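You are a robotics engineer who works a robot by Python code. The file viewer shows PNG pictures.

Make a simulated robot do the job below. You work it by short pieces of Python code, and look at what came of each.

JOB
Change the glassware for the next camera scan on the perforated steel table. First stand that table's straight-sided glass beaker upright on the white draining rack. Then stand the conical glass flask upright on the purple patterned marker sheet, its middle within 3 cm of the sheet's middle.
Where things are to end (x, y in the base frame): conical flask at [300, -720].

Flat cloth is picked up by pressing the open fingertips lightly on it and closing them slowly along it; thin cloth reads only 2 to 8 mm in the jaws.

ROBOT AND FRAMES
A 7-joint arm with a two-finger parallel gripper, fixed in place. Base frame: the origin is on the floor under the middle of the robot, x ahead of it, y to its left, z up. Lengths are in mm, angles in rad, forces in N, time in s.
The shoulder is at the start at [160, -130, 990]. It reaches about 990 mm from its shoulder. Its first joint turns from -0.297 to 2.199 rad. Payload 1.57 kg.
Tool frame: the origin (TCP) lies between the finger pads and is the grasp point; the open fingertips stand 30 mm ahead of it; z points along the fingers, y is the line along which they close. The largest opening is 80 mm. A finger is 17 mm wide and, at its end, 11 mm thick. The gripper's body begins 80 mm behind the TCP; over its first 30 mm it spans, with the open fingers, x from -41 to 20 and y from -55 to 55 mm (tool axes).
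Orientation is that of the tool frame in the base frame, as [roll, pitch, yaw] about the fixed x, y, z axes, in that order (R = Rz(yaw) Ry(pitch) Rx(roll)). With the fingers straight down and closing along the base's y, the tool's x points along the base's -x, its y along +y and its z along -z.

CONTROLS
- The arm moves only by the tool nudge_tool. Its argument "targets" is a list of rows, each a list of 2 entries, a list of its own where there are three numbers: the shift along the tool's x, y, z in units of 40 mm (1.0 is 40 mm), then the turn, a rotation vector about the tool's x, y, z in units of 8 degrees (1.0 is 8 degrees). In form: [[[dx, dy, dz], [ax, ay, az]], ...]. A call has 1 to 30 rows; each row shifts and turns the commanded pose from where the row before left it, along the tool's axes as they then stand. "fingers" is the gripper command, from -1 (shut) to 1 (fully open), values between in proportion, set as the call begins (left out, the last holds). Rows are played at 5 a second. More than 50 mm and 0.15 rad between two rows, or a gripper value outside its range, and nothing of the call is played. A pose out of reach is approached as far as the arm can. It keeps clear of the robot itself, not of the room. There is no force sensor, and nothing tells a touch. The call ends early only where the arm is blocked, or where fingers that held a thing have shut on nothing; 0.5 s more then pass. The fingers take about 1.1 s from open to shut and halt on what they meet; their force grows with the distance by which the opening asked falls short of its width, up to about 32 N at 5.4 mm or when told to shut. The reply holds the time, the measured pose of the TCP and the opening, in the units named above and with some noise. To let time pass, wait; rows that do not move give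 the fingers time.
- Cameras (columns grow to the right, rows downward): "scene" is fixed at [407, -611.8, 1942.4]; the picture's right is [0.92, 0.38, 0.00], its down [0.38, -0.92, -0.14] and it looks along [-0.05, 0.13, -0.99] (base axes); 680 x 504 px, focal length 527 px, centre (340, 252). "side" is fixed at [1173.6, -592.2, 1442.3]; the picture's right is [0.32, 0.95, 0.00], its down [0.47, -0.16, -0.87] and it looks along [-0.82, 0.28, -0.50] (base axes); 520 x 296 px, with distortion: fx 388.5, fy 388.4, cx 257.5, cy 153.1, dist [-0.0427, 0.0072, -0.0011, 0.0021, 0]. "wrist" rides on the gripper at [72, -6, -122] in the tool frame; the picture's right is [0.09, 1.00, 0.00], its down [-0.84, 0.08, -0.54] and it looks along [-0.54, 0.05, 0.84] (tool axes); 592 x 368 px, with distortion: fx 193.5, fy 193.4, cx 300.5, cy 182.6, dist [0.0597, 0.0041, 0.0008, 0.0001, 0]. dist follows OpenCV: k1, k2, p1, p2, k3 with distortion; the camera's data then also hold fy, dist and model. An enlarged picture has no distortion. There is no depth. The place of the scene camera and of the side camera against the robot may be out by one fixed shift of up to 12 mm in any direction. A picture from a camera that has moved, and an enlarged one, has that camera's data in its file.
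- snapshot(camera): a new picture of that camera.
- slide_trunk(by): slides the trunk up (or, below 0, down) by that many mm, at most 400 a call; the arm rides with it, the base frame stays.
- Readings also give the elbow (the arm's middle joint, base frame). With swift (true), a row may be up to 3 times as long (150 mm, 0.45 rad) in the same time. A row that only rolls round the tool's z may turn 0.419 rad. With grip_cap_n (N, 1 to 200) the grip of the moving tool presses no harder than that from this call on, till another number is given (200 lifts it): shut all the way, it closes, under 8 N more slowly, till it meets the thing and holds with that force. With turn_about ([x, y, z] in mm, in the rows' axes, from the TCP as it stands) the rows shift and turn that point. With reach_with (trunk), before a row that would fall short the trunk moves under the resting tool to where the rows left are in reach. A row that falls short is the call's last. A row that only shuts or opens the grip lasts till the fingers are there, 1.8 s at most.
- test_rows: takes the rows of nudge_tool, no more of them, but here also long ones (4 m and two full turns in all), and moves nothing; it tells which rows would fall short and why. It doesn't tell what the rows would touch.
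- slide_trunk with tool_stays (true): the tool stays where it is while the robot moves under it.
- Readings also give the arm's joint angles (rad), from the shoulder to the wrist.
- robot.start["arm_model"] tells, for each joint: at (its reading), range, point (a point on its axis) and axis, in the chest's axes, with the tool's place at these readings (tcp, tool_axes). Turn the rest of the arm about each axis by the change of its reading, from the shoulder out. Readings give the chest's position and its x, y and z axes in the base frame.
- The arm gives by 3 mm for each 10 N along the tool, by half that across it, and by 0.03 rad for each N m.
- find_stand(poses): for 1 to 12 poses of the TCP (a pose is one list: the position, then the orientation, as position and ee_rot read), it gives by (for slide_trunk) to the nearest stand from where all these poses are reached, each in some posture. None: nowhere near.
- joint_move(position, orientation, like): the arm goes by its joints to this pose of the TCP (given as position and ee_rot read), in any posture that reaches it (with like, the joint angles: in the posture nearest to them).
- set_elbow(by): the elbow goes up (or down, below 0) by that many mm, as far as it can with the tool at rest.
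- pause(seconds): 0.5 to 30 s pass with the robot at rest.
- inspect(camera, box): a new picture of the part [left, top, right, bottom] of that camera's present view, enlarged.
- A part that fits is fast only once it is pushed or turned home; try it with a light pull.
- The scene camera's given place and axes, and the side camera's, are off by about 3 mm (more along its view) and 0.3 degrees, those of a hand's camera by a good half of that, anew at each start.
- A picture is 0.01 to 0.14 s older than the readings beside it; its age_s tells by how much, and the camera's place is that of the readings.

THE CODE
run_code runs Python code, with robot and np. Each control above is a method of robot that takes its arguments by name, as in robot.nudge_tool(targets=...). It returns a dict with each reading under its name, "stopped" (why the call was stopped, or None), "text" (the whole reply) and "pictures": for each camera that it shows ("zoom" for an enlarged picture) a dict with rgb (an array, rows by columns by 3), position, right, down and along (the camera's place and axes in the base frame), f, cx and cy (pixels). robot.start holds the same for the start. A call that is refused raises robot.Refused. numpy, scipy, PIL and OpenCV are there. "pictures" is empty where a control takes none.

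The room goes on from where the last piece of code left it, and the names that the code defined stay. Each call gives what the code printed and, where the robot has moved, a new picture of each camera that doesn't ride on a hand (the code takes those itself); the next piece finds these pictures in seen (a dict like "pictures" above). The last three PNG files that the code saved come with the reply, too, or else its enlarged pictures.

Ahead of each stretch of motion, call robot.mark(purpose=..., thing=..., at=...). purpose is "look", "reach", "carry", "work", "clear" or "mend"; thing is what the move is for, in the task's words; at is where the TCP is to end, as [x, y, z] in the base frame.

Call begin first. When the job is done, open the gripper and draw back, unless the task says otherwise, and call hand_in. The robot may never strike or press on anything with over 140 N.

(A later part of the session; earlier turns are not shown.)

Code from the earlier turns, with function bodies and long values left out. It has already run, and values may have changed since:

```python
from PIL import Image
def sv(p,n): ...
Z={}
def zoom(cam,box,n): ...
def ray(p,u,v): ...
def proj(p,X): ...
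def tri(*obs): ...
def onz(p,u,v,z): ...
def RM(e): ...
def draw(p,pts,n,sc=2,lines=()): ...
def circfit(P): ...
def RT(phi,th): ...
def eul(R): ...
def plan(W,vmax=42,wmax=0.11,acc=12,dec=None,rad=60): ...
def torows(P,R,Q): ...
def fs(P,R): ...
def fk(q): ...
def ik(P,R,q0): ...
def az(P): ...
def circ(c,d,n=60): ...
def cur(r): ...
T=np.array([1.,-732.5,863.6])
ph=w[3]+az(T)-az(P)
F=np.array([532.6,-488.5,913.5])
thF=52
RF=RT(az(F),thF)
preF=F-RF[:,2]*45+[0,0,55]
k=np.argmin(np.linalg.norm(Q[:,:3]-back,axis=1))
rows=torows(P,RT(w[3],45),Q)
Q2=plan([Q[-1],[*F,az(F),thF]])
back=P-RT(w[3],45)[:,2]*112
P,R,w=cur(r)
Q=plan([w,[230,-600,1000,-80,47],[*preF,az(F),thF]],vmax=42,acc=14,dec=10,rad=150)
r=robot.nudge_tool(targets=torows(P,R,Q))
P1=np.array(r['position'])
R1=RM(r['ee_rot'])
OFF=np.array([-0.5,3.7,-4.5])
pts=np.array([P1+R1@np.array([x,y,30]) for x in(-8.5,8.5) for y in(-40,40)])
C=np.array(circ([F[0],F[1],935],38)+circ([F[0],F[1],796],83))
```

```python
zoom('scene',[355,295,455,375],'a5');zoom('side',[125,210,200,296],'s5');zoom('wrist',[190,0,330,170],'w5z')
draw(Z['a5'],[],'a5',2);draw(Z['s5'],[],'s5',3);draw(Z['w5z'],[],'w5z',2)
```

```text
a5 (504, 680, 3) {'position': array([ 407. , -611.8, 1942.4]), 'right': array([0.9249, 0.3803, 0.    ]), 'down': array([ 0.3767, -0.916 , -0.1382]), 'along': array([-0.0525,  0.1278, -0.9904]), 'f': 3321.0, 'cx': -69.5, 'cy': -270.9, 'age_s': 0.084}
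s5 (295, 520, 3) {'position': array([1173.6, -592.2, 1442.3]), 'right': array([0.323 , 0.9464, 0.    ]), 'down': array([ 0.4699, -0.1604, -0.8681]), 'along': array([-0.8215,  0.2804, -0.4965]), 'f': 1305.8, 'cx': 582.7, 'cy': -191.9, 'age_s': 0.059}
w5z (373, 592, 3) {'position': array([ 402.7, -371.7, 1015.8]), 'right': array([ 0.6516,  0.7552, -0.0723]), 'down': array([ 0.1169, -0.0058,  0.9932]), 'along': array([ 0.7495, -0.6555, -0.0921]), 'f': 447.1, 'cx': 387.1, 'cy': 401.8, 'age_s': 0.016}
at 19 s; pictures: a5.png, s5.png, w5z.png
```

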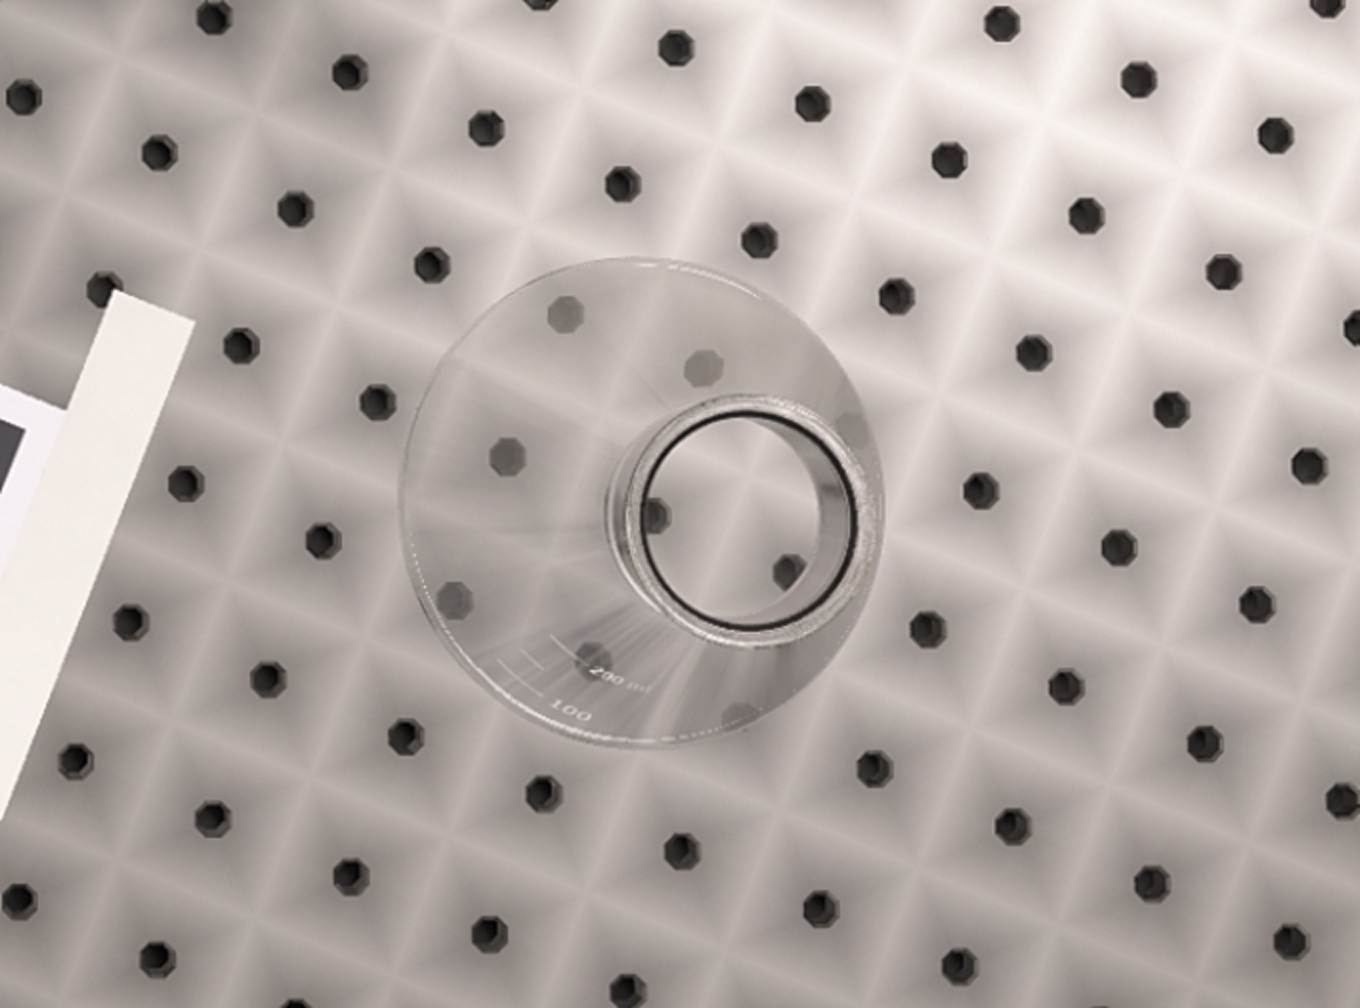

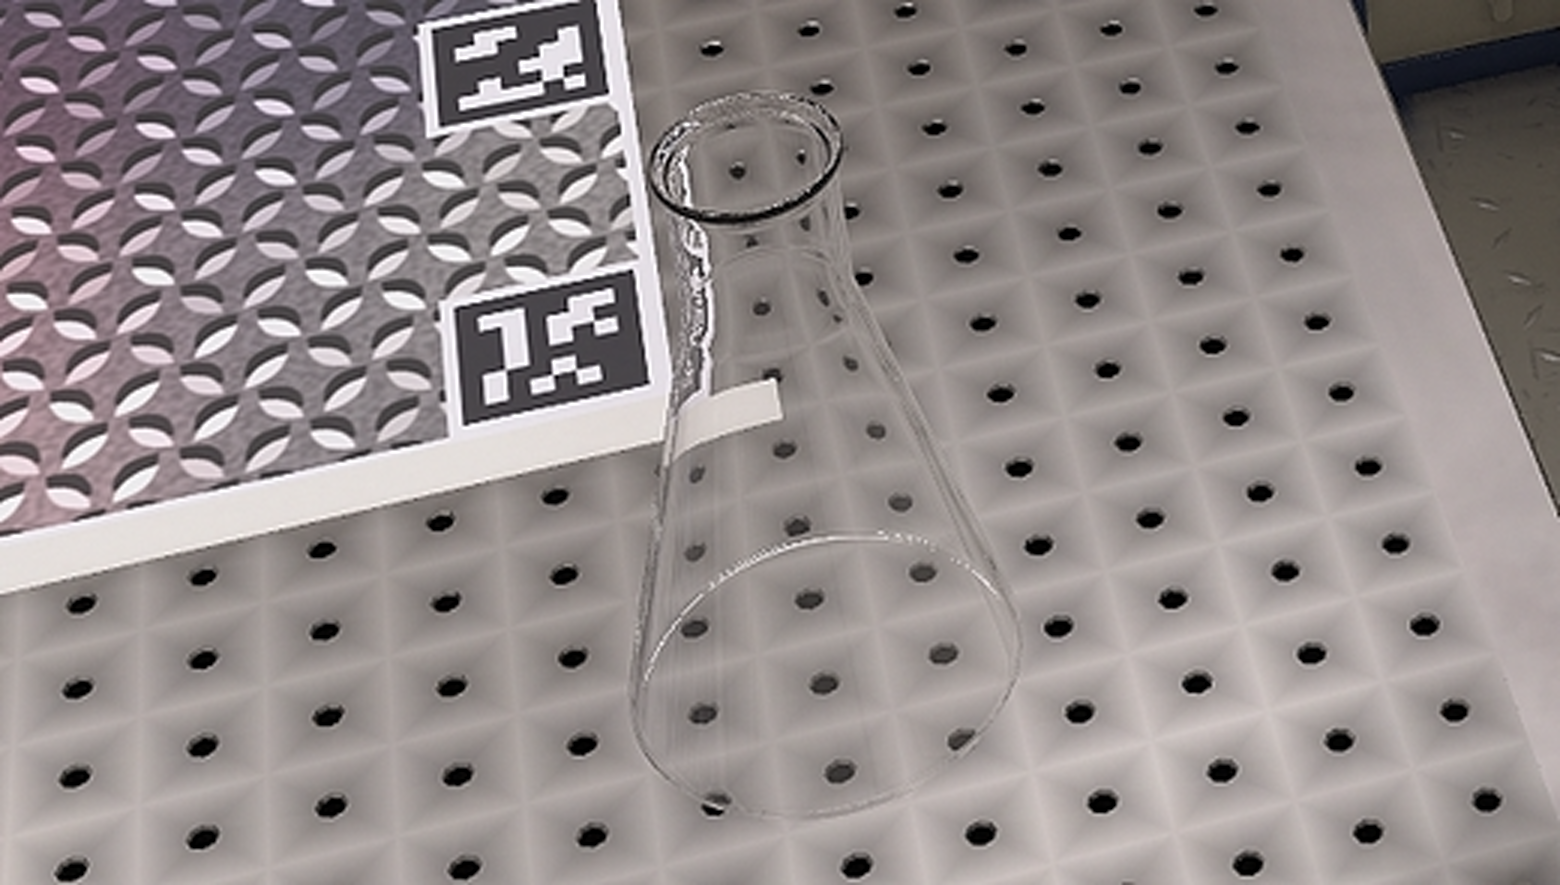

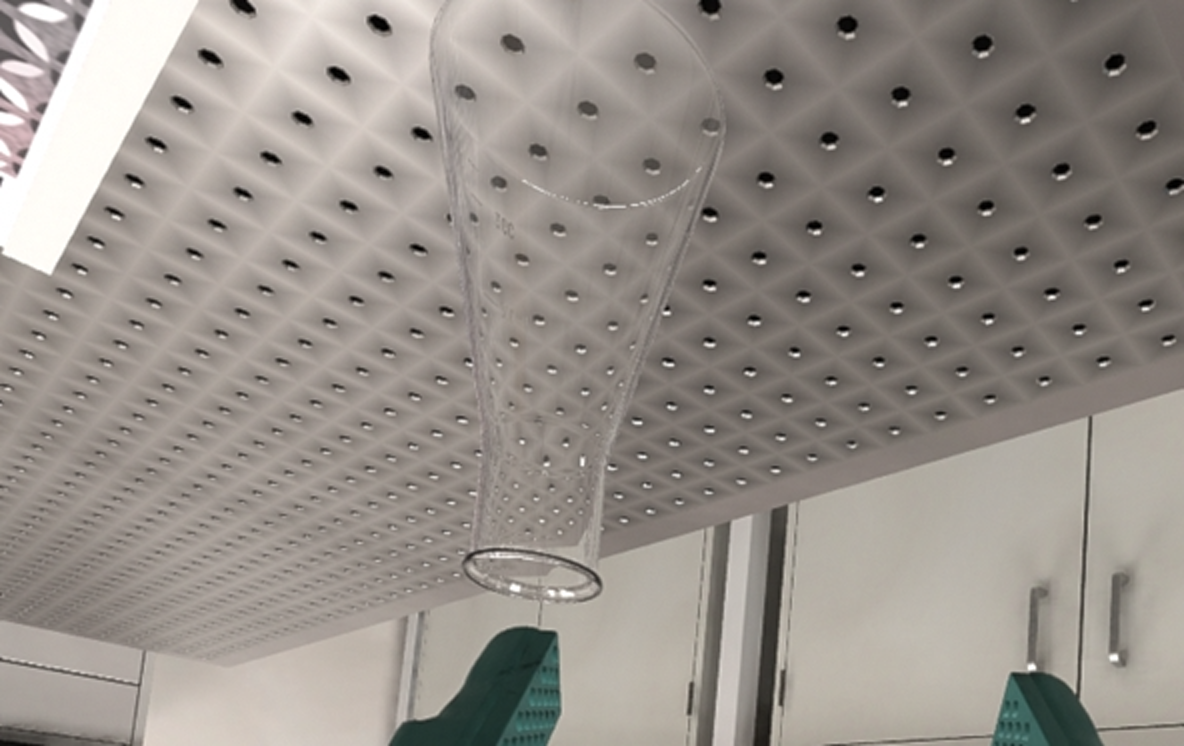

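```python
top=tri((Z['a5'],750/2,521/2),(Z['s5'],746/3,156.5/3));print(top,top[0]-OFF)
print('base',tri((Z['a5'],642/2,503/2),(Z['s5'],826/3,676/3)))
print('wrist',onz(Z['w5z'],532/2,574/2,top[0][2]-OFF[2]),proj(Z['w5z'],top[0]-OFF)*2)
for h in (25,30,35,40): print(h,proj(Z['s5'],top[0]-[0,3.3,h])*3)
# sheet middle from the paper's corners
cs=np.array([onz(Z['a_sheet'],*a,787) for a in [(226,52),(560,189),(456,457),(111,311)]]);print(cs.round(1),cs.mean(0)-OFF-[0,3.3,0])
F=top[0]-OFF-[0,0,20];thF=58;RF=RT(az(F),thF)
P,R,w=cur(r)
via=F-RF[:,2]*65+[0,0,12]
Q=plan([w,[*via,az(F),thF],[*F,az(F),thF]],vmax=24,acc=9,dec=6,rad=35)
rows=torows(P,R,Q);print(Q.round(0))
for q in Q: print((RT(q[3],q[4]).T@(top[0]-OFF-q[:3])).round(0),end=' ')
T=np.array([300,-713,F[2]+0.3])
Q2=plan([Q[-1],[F[0],F[1],F[2]+55,az(F),thF],[T[0],T[1],T[2]+55,az(T),thF],[*T,az(T),thF]],vmax=30,acc=10,dec=4,rad=[35,30])
print(len(rows),len(Q2),robot.test_rows(targets=(rows+torows(F,RF,Q2))[:30])['text'])
```

```text
(array([ 538.6, -582.7,  930. ]), [3.0, 3.0]) [ 539.1 -586.4  934.5]
base (array([ 539.1, -583. ,  785.5]), [3.7, 3.7])
wrist [ 537.4799469  -584.80902349  934.5       ] [[533.6148116  576.68358516]]
25 [[760.33568312 252.4841451 ]]
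30 [[763.42928911 271.34195231]]
35 [[766.5035777  290.08200575]]
40 [[769.55872927 308.70540493]]
[[ 158.4 -603.5  787. ]
 [ 440.9 -602.4  787. ]
 [ 443.7 -818.2  787. ]
 [ 157.5 -819.   787. ]] [ 300.63619556 -717.7699499   791.5       ]
[[ 508. -469.  994.  -44.   52.]
 [ 508. -481.  989.  -45.   53.]
 [ 506. -500.  980.  -47.   55.]
 [ 506. -522.  971.  -49.   56.]
 [ 509. -541.  959.  -50.   57.]
 [ 517. -559.  945.  -50.   58.]
 [ 526. -571.  932.  -50.   58.]
 [ 533. -579.  922.  -50.   58.]
 [ 538. -585.  916.  -50.   58.]
 [ 539. -586.  914.  -50.   58.]]
[-17. -63. 119.] [-15. -52. 111.] [-12. -35.  96.] [ -9. -18.  79.] [-9. -6. 58.] [-10.  -0.  36.] [-13.  -0.  16.] [-15.  -0.   1.] [-17.  -0.  -8.] [-17.   0. -11.] 10 18 every row is in reach
at 19 s; pictures: scene, side
```

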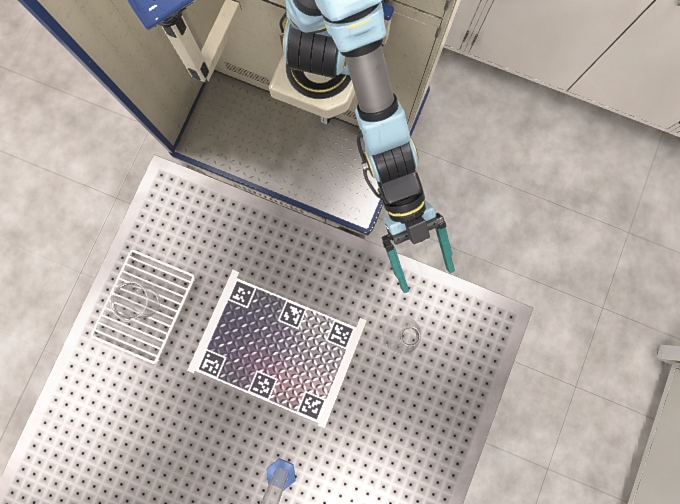

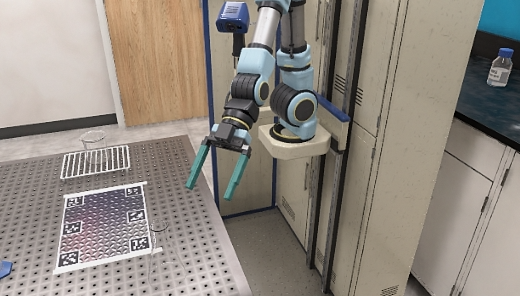

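```python
robot.mark(purpose='reach',thing='conical flask',at=F.tolist())
r=robot.nudge_tool(targets=rows);print(r['text'])
zoom('scene',[355,295,455,375],'a6');zoom('side',[125,200,200,296],'s6');zoom('wrist',[200,40,400,260],'w6z');draw(Z['s6'],[],'s6',2)
```

```text
clock: 21.6
position: [540.0, -586.7, 914.0]
ee_rot: [3.13, 1.015, 2.257]
width: 80.2
joint angles: [1.285, 0.487, 0.48, 2.236, 0.241, -0.576, -0.372]
elbow: [240.4, -335.0, 1330.1]
joints allow a turn about the tool's z of: [5.236, -5.236]
trunk travel left (down, up): [-565.0, 225.0]
chest position: [161.1, 0.2, 988.9]
chest axes: [[1.0, 0.0, -0.0004], [0.0, 1.0, 0.0003], [0.0004, -0.0003, 1.0]]
a6 (504, 680, 3) {'position': array([ 407. , -611.8, 1942.4]), 'right': array([0.9249, 0.3803, 0.    ]), 'down': array([ 0.3767, -0.916 , -0.1382]), 'along': array([-0.0525,  0.1278, -0.9904]), 'f': 3321.0, 'cx': -69.5, 'cy': -270.9, 'age_s': 0.045}
s6 (295, 520, 3) {'position': array([1173.6, -592.2, 1442.3]), 'right': array([0.323 , 0.9464, 0.    ]), 'down': array([ 0.4699, -0.1604, -0.8681]), 'along': array([-0.8215,  0.2804, -0.4965]), 'f': 1171.5, 'cx': 549.5, 'cy': -141.8, 'age_s': 0.086}
w6z (373, 592, 3) {'position': array([ 444.1, -482. ,  919.5]), 'right': array([ 0.733 ,  0.6765, -0.0716]), 'down': array([0.0423, 0.0597, 0.9973]), 'along': array([ 0.679 , -0.734 ,  0.0152]), 'f': 335.6, 'cx': 296.8, 'cy': 240.2, 'age_s': 0.043}
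at 22 s; pictures: scene, side, a6.png, w6z.png, s6.png
```

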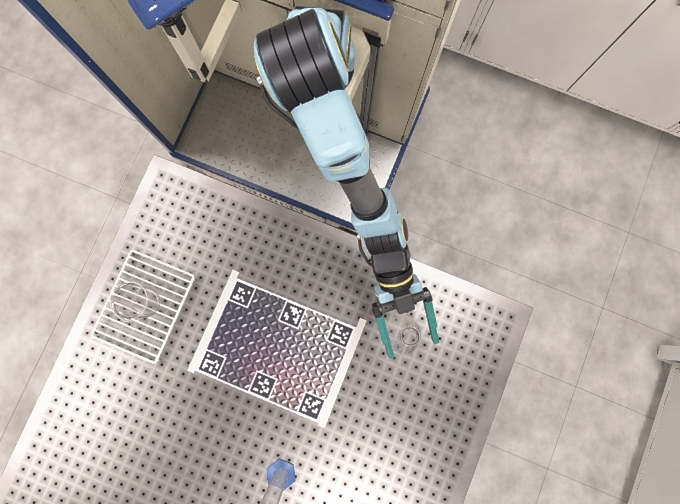

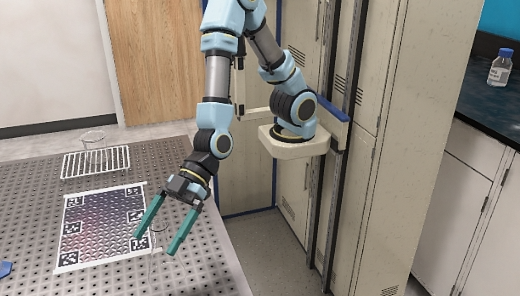

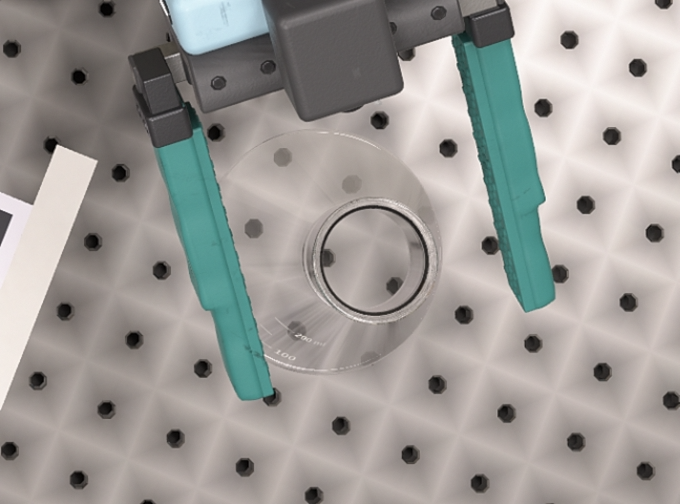

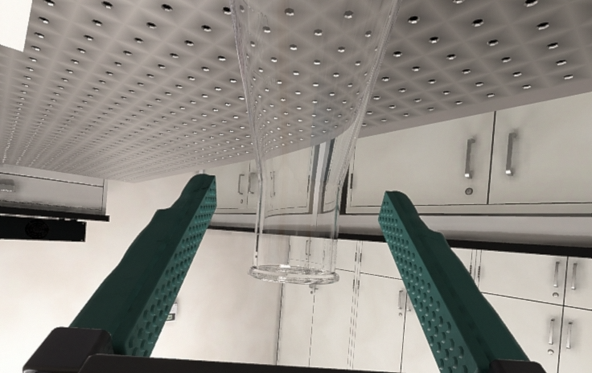

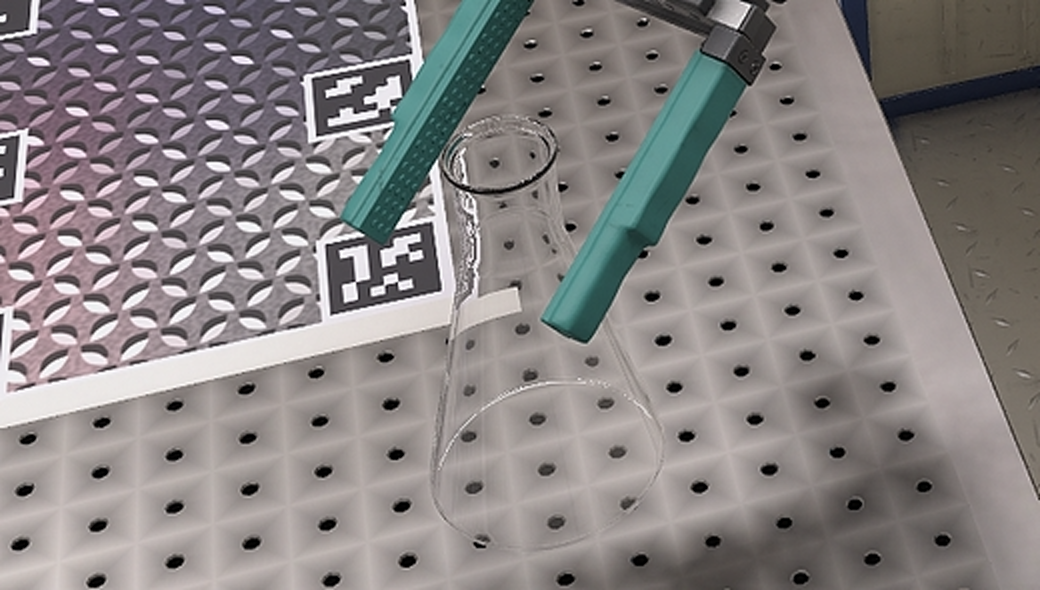

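```python
r=robot.nudge_tool(targets=[[[0,0,0],[0,0,0]]],fingers=-1,grip_cap_n=18);print(r['position'],r['ee_rot'],r['width'],r['stopped'])
zoom('wrist',[200,0,400,260],'w7z')
assert 28<r['width']<37
P,R,w=cur(r);w[4]=58
T=np.array([300.3,-719.,P[2]+0.2]);ph=w[3]+az(T)-az(P)
Q=plan([w,[P[0],P[1],P[2]+55,w[3],58],[T[0],T[1],T[2]+55,ph,58],[*T,ph,58]],vmax=30,acc=9,dec=4,rad=[35,30])
robot.mark(purpose='carry',thing='conical flask',at=T.tolist())
r=robot.nudge_tool(targets=torows(P,RT(w[3],58),Q));print(r['text'])
zoom('scene',[175,260,380,440],'a8');zoom('side',[60,165,150,250],'s8');zoom('wrist',[200,0,400,260],'w8z');draw(Z['s8'],[],'s8',3)
Image.fromarray(np.hstack([Z['w7z']['rgb'],Z['w8z']['rgb']])).save('w8z.png')
```

```text
[540.0, -586.2, 914.2] [3.131, 1.012, 2.26] 35.9 None
w7z (373, 592, 3) {'position': array([ 443.8, -480.8,  919.3]), 'right': array([ 0.7342,  0.675 , -0.073 ]), 'down': array([0.0444, 0.0595, 0.9973]), 'along': array([ 0.6775, -0.7354,  0.0137]), 'f': 287.9, 'cx': 296.6, 'cy': 259.1, 'age_s': 0.021}
clock: 28.1
position: [300.0, -718.5, 917.4]
ee_rot: [3.132, 1.012, 1.798]
width: 35.5
joint angles: [1.634, 0.48, 0.347, 2.203, 0.173, -0.541, -0.272]
elbow: [159.4, -348.1, 1332.3]
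joints allow a turn about the tool's z of: [3.84, -5.236]
trunk travel left (down, up): [-565.0, 225.0]
chest position: [160.9, 0.1, 989.1]
chest axes: [[1.0, 0.0, -0.0002], [0.0, 1.0, 0.0003], [0.0002, -0.0003, 1.0]]
a8 (504, 680, 3) {'position': array([ 407. , -611.8, 1942.4]), 'right': array([0.9249, 0.3803, 0.    ]), 'down': array([ 0.3767, -0.916 , -0.1382]), 'along': array([-0.0525,  0.1278, -0.9904]), 'f': 1476.0, 'cx': 515.0, 'cy': -22.4, 'age_s': 0.096}
s8 (295, 520, 3) {'position': array([1173.6, -592.2, 1442.3]), 'right': array([0.323 , 0.9464, 0.    ]), 'down': array([ 0.4699, -0.1604, -0.8681]), 'along': array([-0.8215,  0.2804, -0.4965]), 'f': 1325.0, 'cx': 787.0, 'cy': -41.1, 'age_s': 0.071}
w8z (373, 592, 3) {'position': array([ 260.2, -581.4,  920.1]), 'right': array([ 0.9573,  0.2802, -0.0719]), 'down': array([0.0653, 0.0329, 0.9973]), 'along': array([ 0.2818, -0.9594,  0.0132]), 'f': 287.9, 'cx': 296.6, 'cy': 259.1, 'age_s': 0.028}
at 28 s; pictures: scene, side, a8.png, s8.png, w8z.png
```

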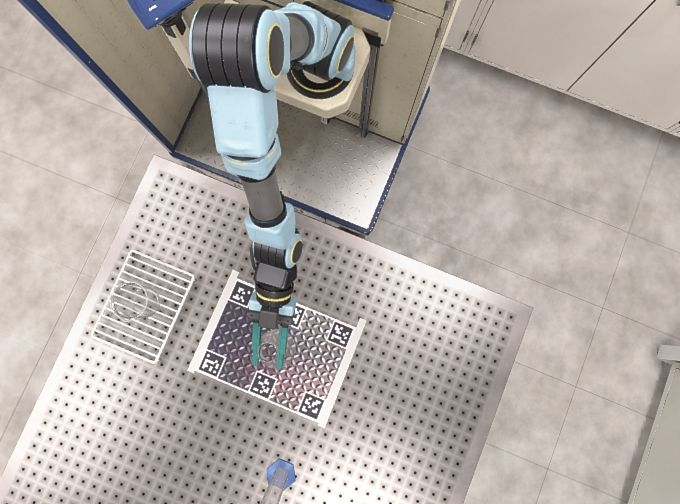

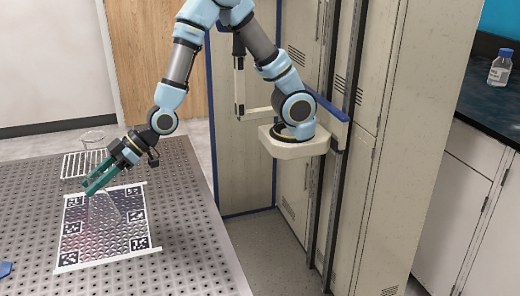

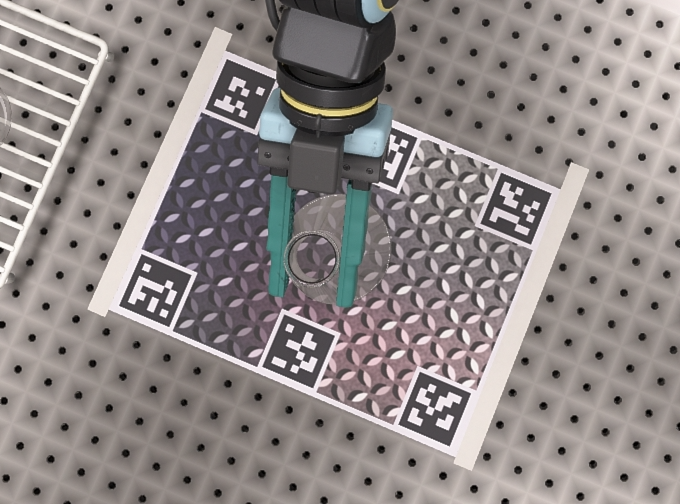

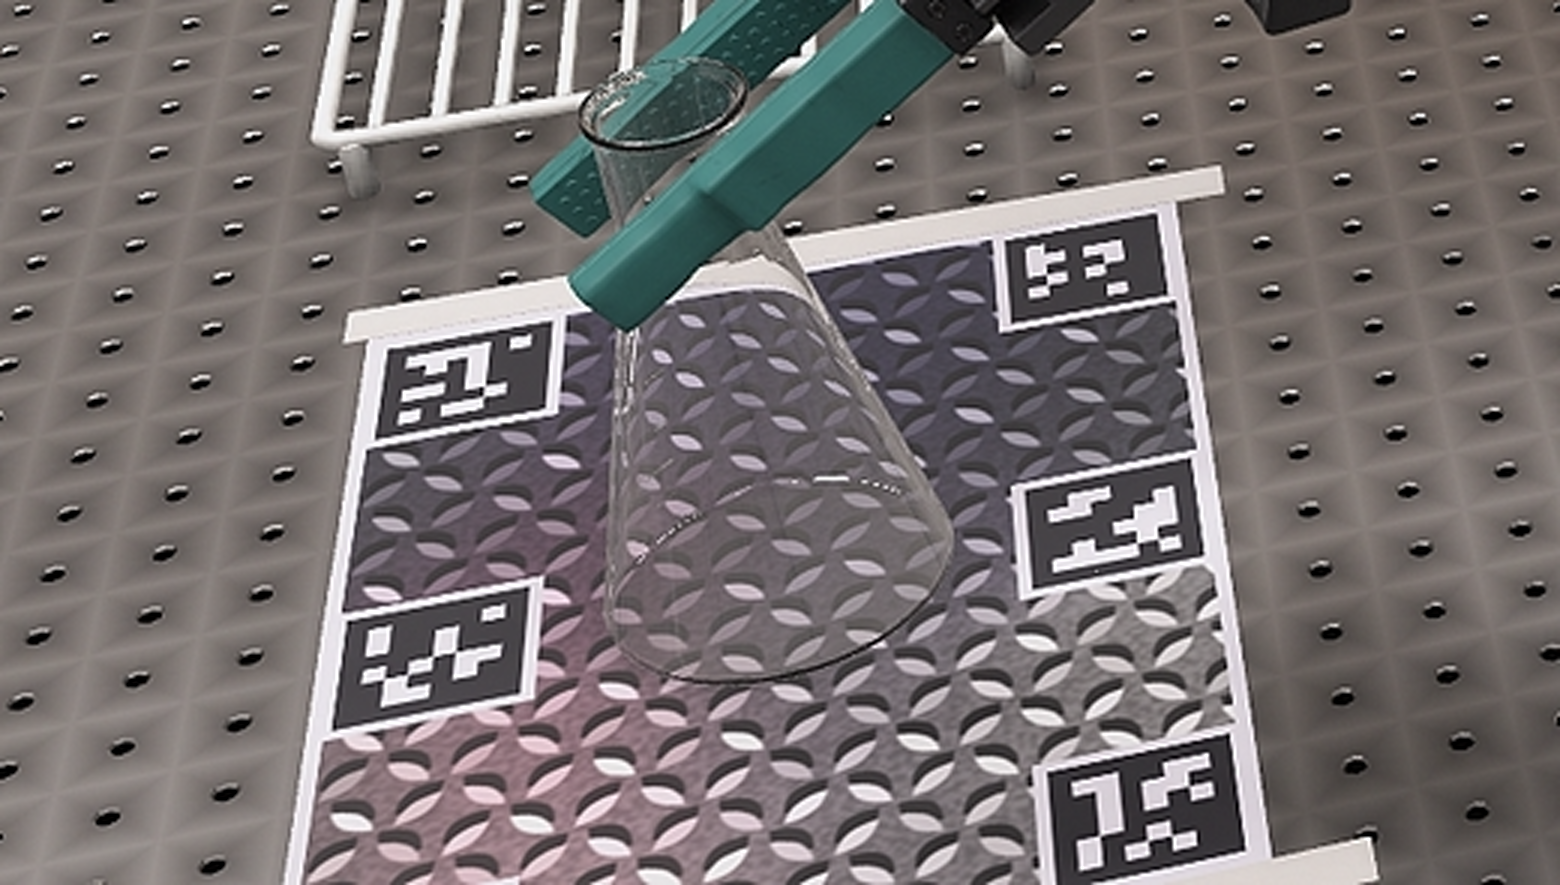

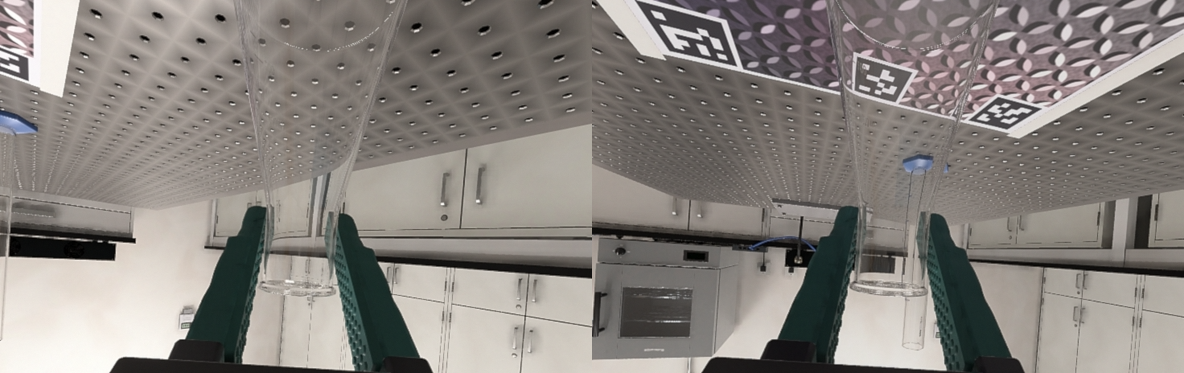

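```python
zoom('scene',[230,310,330,390],'a9');draw(Z['a9'],[],'a9',2)
print('top',tri((Z['a8'],312,258),(Z['s8'],663/3,104/3)),'was 930.0')
print('base',tri((Z['a8'],336,248),(Z['s8'],778/3,580/3)),'was 785.5')
s=robot.snapshot(camera='wrist');print(s['text'])
```

```text
a9 (504, 680, 3) {'position': array([ 407. , -611.8, 1942.4]), 'right': array([0.9249, 0.3803, 0.    ]), 'down': array([ 0.3767, -0.916 , -0.1382]), 'along': array([-0.0525,  0.1278, -0.9904]), 'f': 3321.0, 'cx': 718.0, 'cy': -365.4, 'age_s': 0.096}
top (array([ 299.6, -713.4,  930.4]), [3.5, 3.5]) was 930.0
base (array([ 298.4, -714. ,  786. ]), [4.2, 4.2]) was 785.5
taken
at 28 s; pictures: a9.png
```

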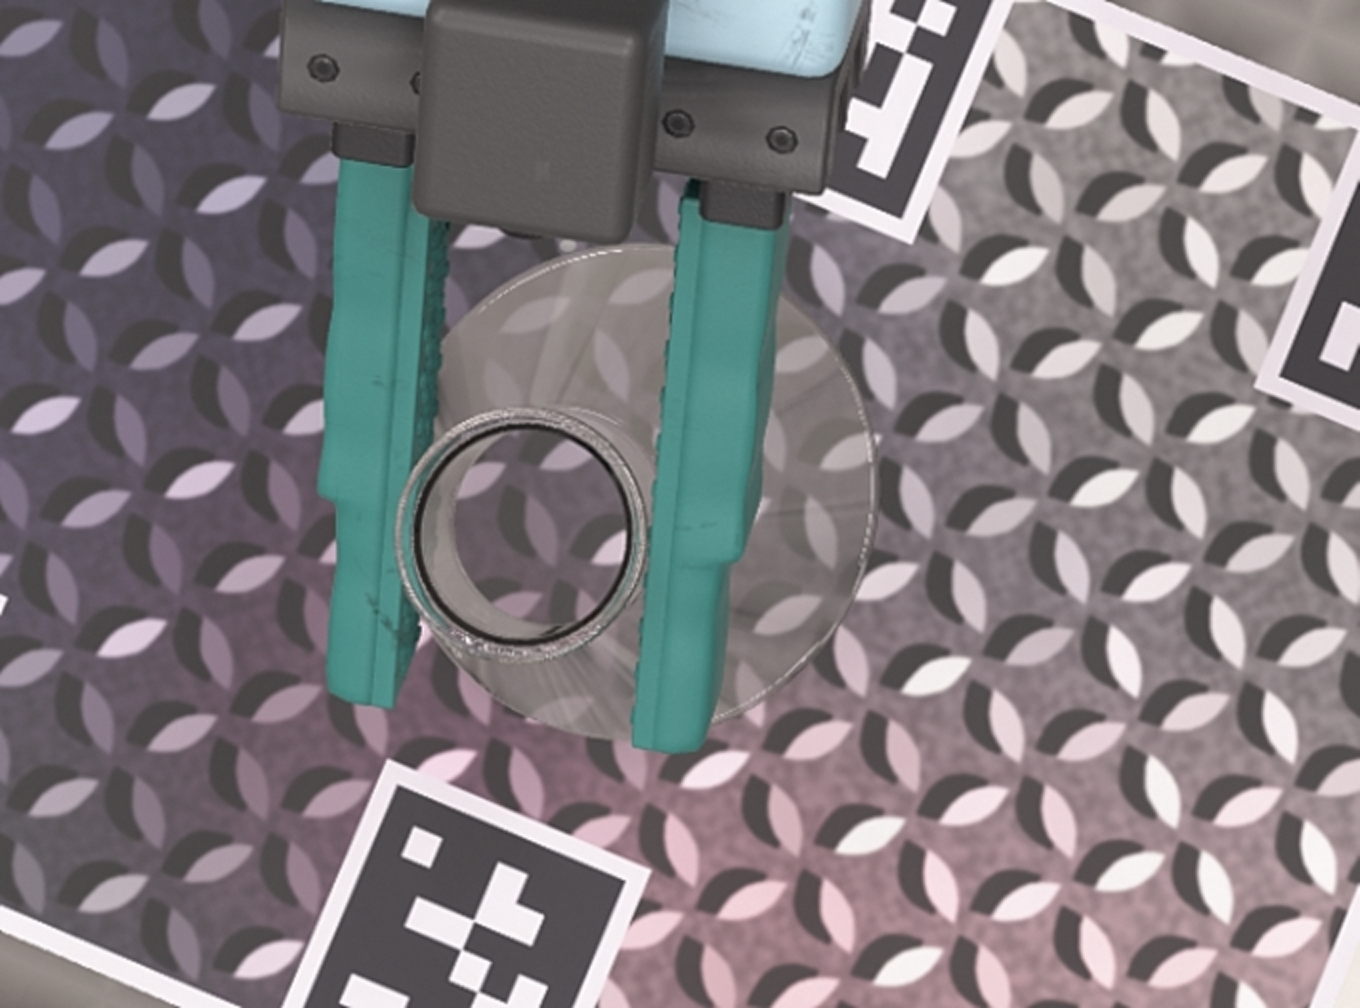

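```python
P,R,w=cur(r);P[2]=w[2]=915;w[4]=58;Rr=RT(w[3],58)
v=P-Rr[:,2]*75;E=P-Rr[:,2]*170+[0,0,50]
Q=plan([w,[*v,w[3],58],[*E,w[3],45]],vmax=32,acc=10,dec=10,rad=30);rows=torows(P,Rr,Q)
t=robot.test_rows(targets=rows)['text'];print(t,E);assert 'every row' in t
robot.mark(purpose='clear',thing='conical flask',at=E.tolist())
r=robot.nudge_tool(targets=[[[0,0,0],[0,0,0]]],fingers=1);print(r['position'],r['width'])
assert r['width']>70
r=robot.nudge_tool(targets=rows);print(r['text'])
zoom('scene',[75,235,380,440],'aE');zoom('side',[45,115,175,280],'sE');draw(Z['aE'],[],'aE',2);draw(Z['sE'],[],'sE',3)
```

```text
every row is in reach [ 266.38416259 -578.30571144 1055.08627492]
[299.3, -716.9, 914.7] 79.9
clock: 32.0
position: [264.3, -577.0, 1055.6]
ee_rot: [3.141, 0.787, 1.803]
width: 79.9
joint angles: [0.724, -0.15, -0.562, 2.327, -0.578, 0.182, 0.557]
elbow: [124.7, -124.6, 1393.6]
joints allow a turn about the tool's z of: [3.84, -4.014]
trunk travel left (down, up): [-565.0, 225.0]
chest position: [160.4, -0.8, 989.0]
chest axes: [[1.0, 0.0, -0.0002], [0.0, 1.0, 0.0001], [0.0002, -0.0001, 1.0]]
aE (504, 680, 3) {'position': array([ 407. , -611.8, 1942.4]), 'right': array([0.9249, 0.3803, 0.    ]), 'down': array([ 0.3767, -0.916 , -0.1382]), 'along': array([-0.0525,  0.1278, -0.9904]), 'f': 1175.3, 'cx': 590.8, 'cy': 61.4, 'age_s': 0.04}
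sE (295, 520, 3) {'position': array([1173.6, -592.2, 1442.3]), 'right': array([0.323 , 0.9464, 0.    ]), 'down': array([ 0.4699, -0.1604, -0.8681]), 'along': array([-0.8215,  0.2804, -0.4965]), 'f': 682.0, 'cx': 485.1, 'cy': 67.5, 'age_s': 0.082}
at 32 s; pictures: scene, side, aE.png, sE.png
```

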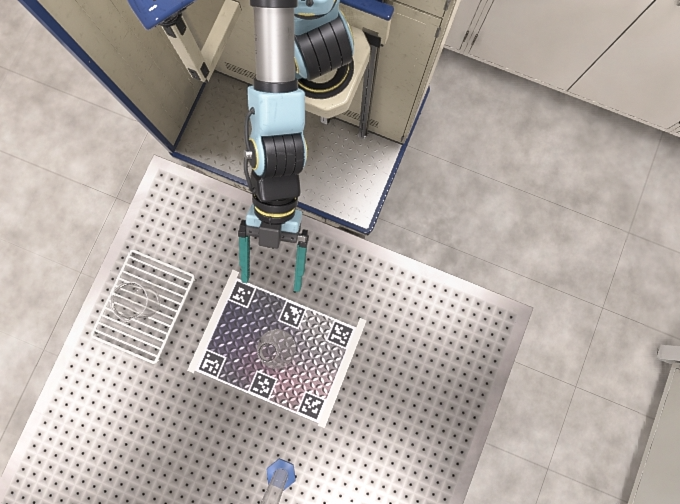

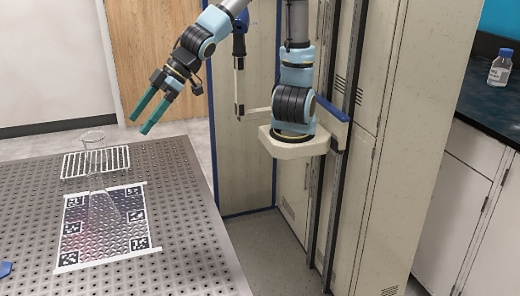

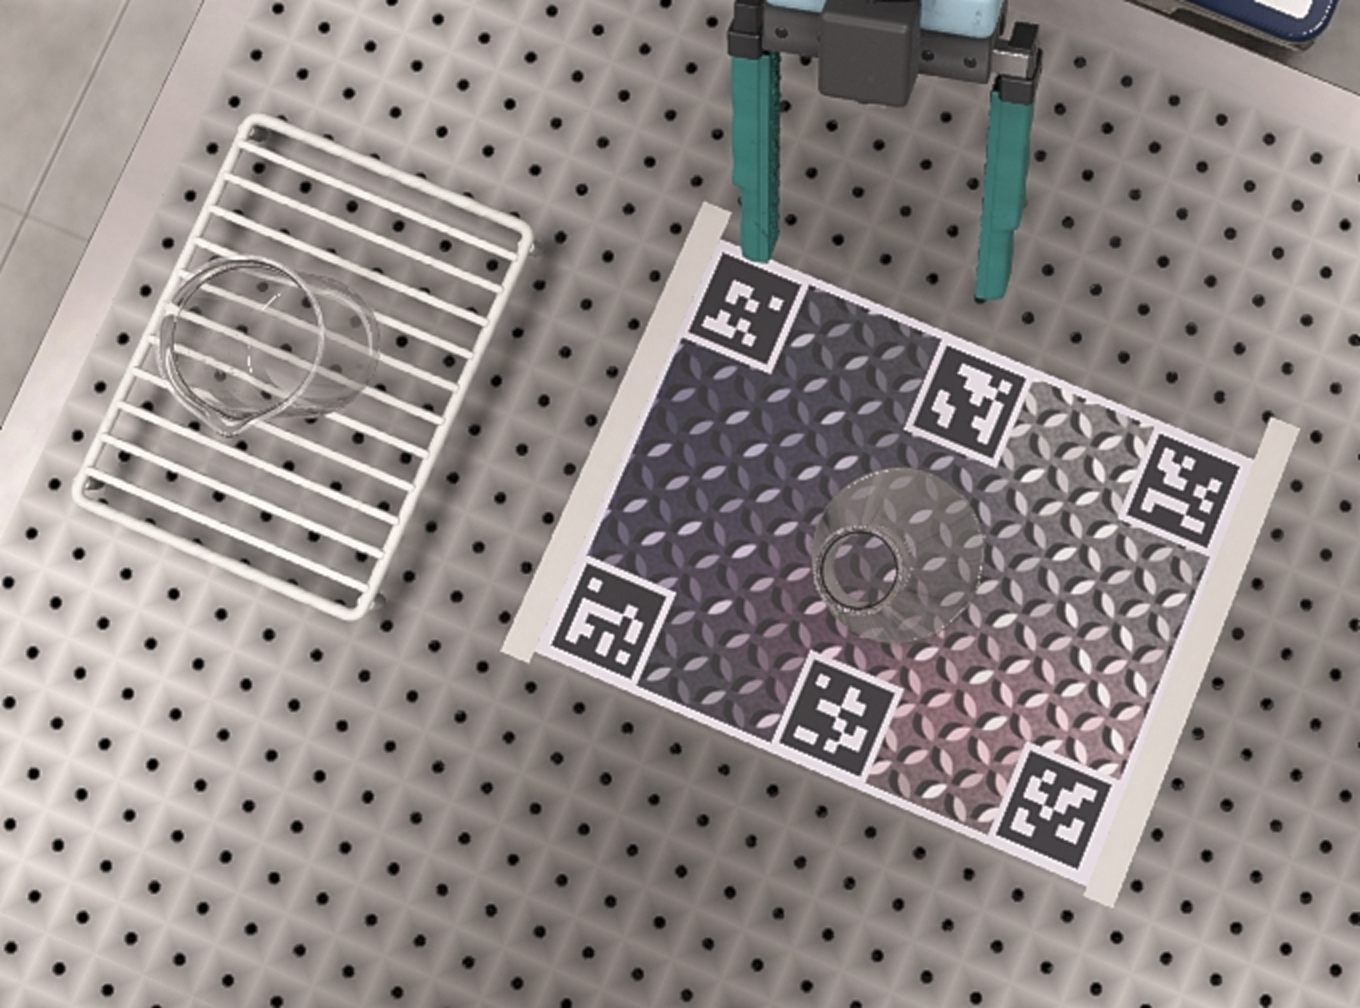

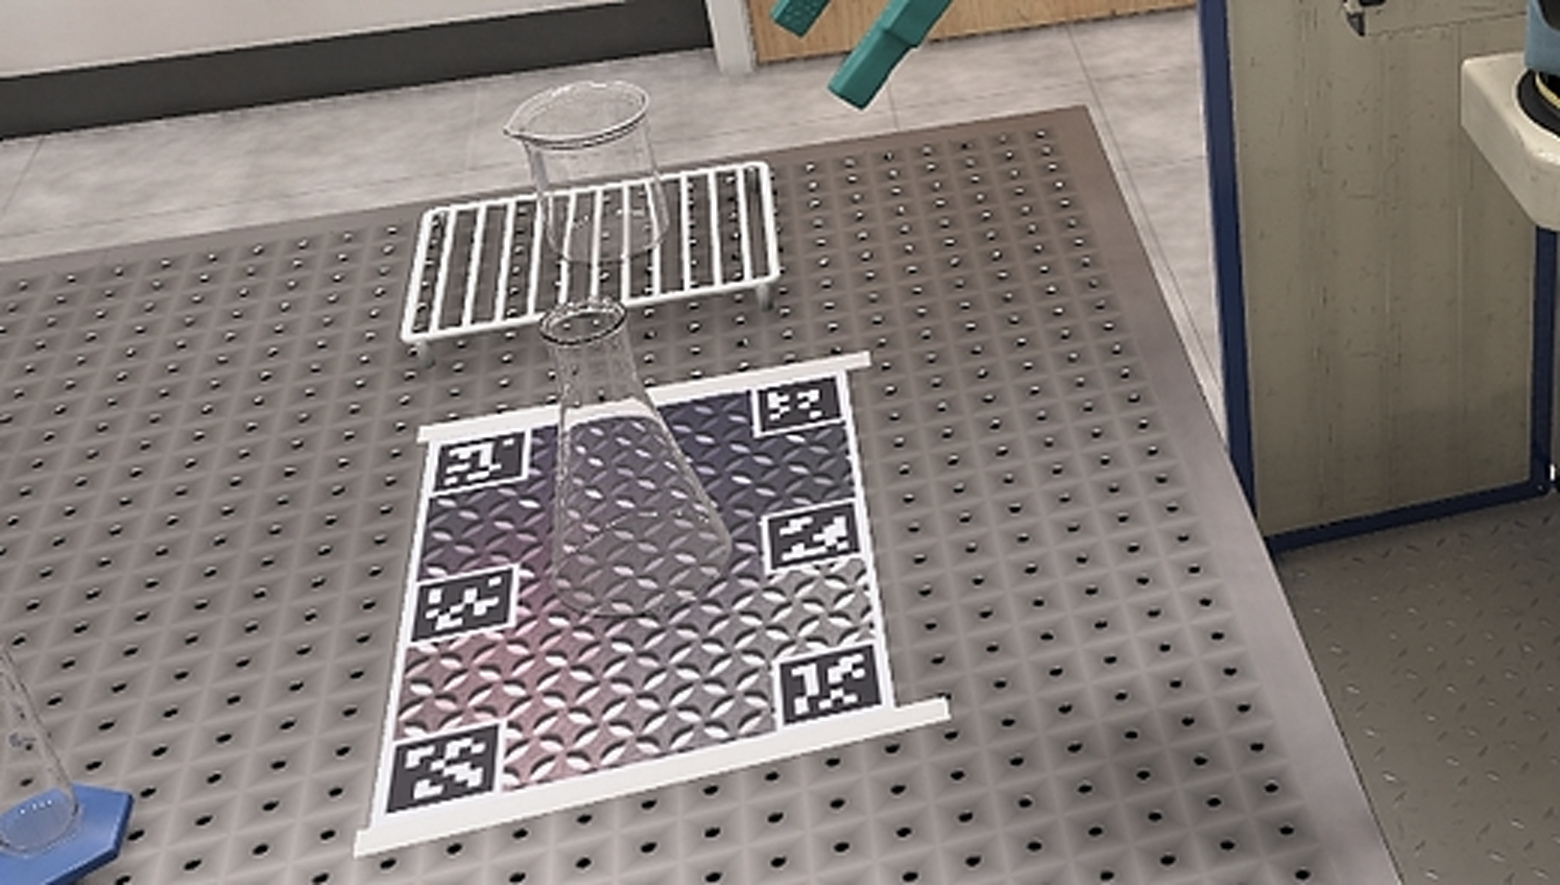

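```python
c=onz(Z['aE'],898/2,555/2,791);print('flask',(c-OFF-[0,3.3,0]).round(1),'from sheet middle',np.linalg.norm(c[:2]-cs.mean(0)[:2]).round(1))
print('flask top',tri((Z['aE'],860/2,570/2),(Z['sE'],583/3,321/3))[0]-OFF)
print('spout',tri((Z['aE'],227/2,434/2),(Z['sE'],504/3,131/3)))
```

```text
flask [ 300.  -716.9  795.5] from sheet middle 1.1
flask top [ 300.8 -716.8  934.4]
spout (array([  14.6, -769.1,  895.3]), [3.7, 3.7])
at 32 s; pictures: none, as the robot has not moved
```

Request:
hand_in()

```text
Handed in.
```

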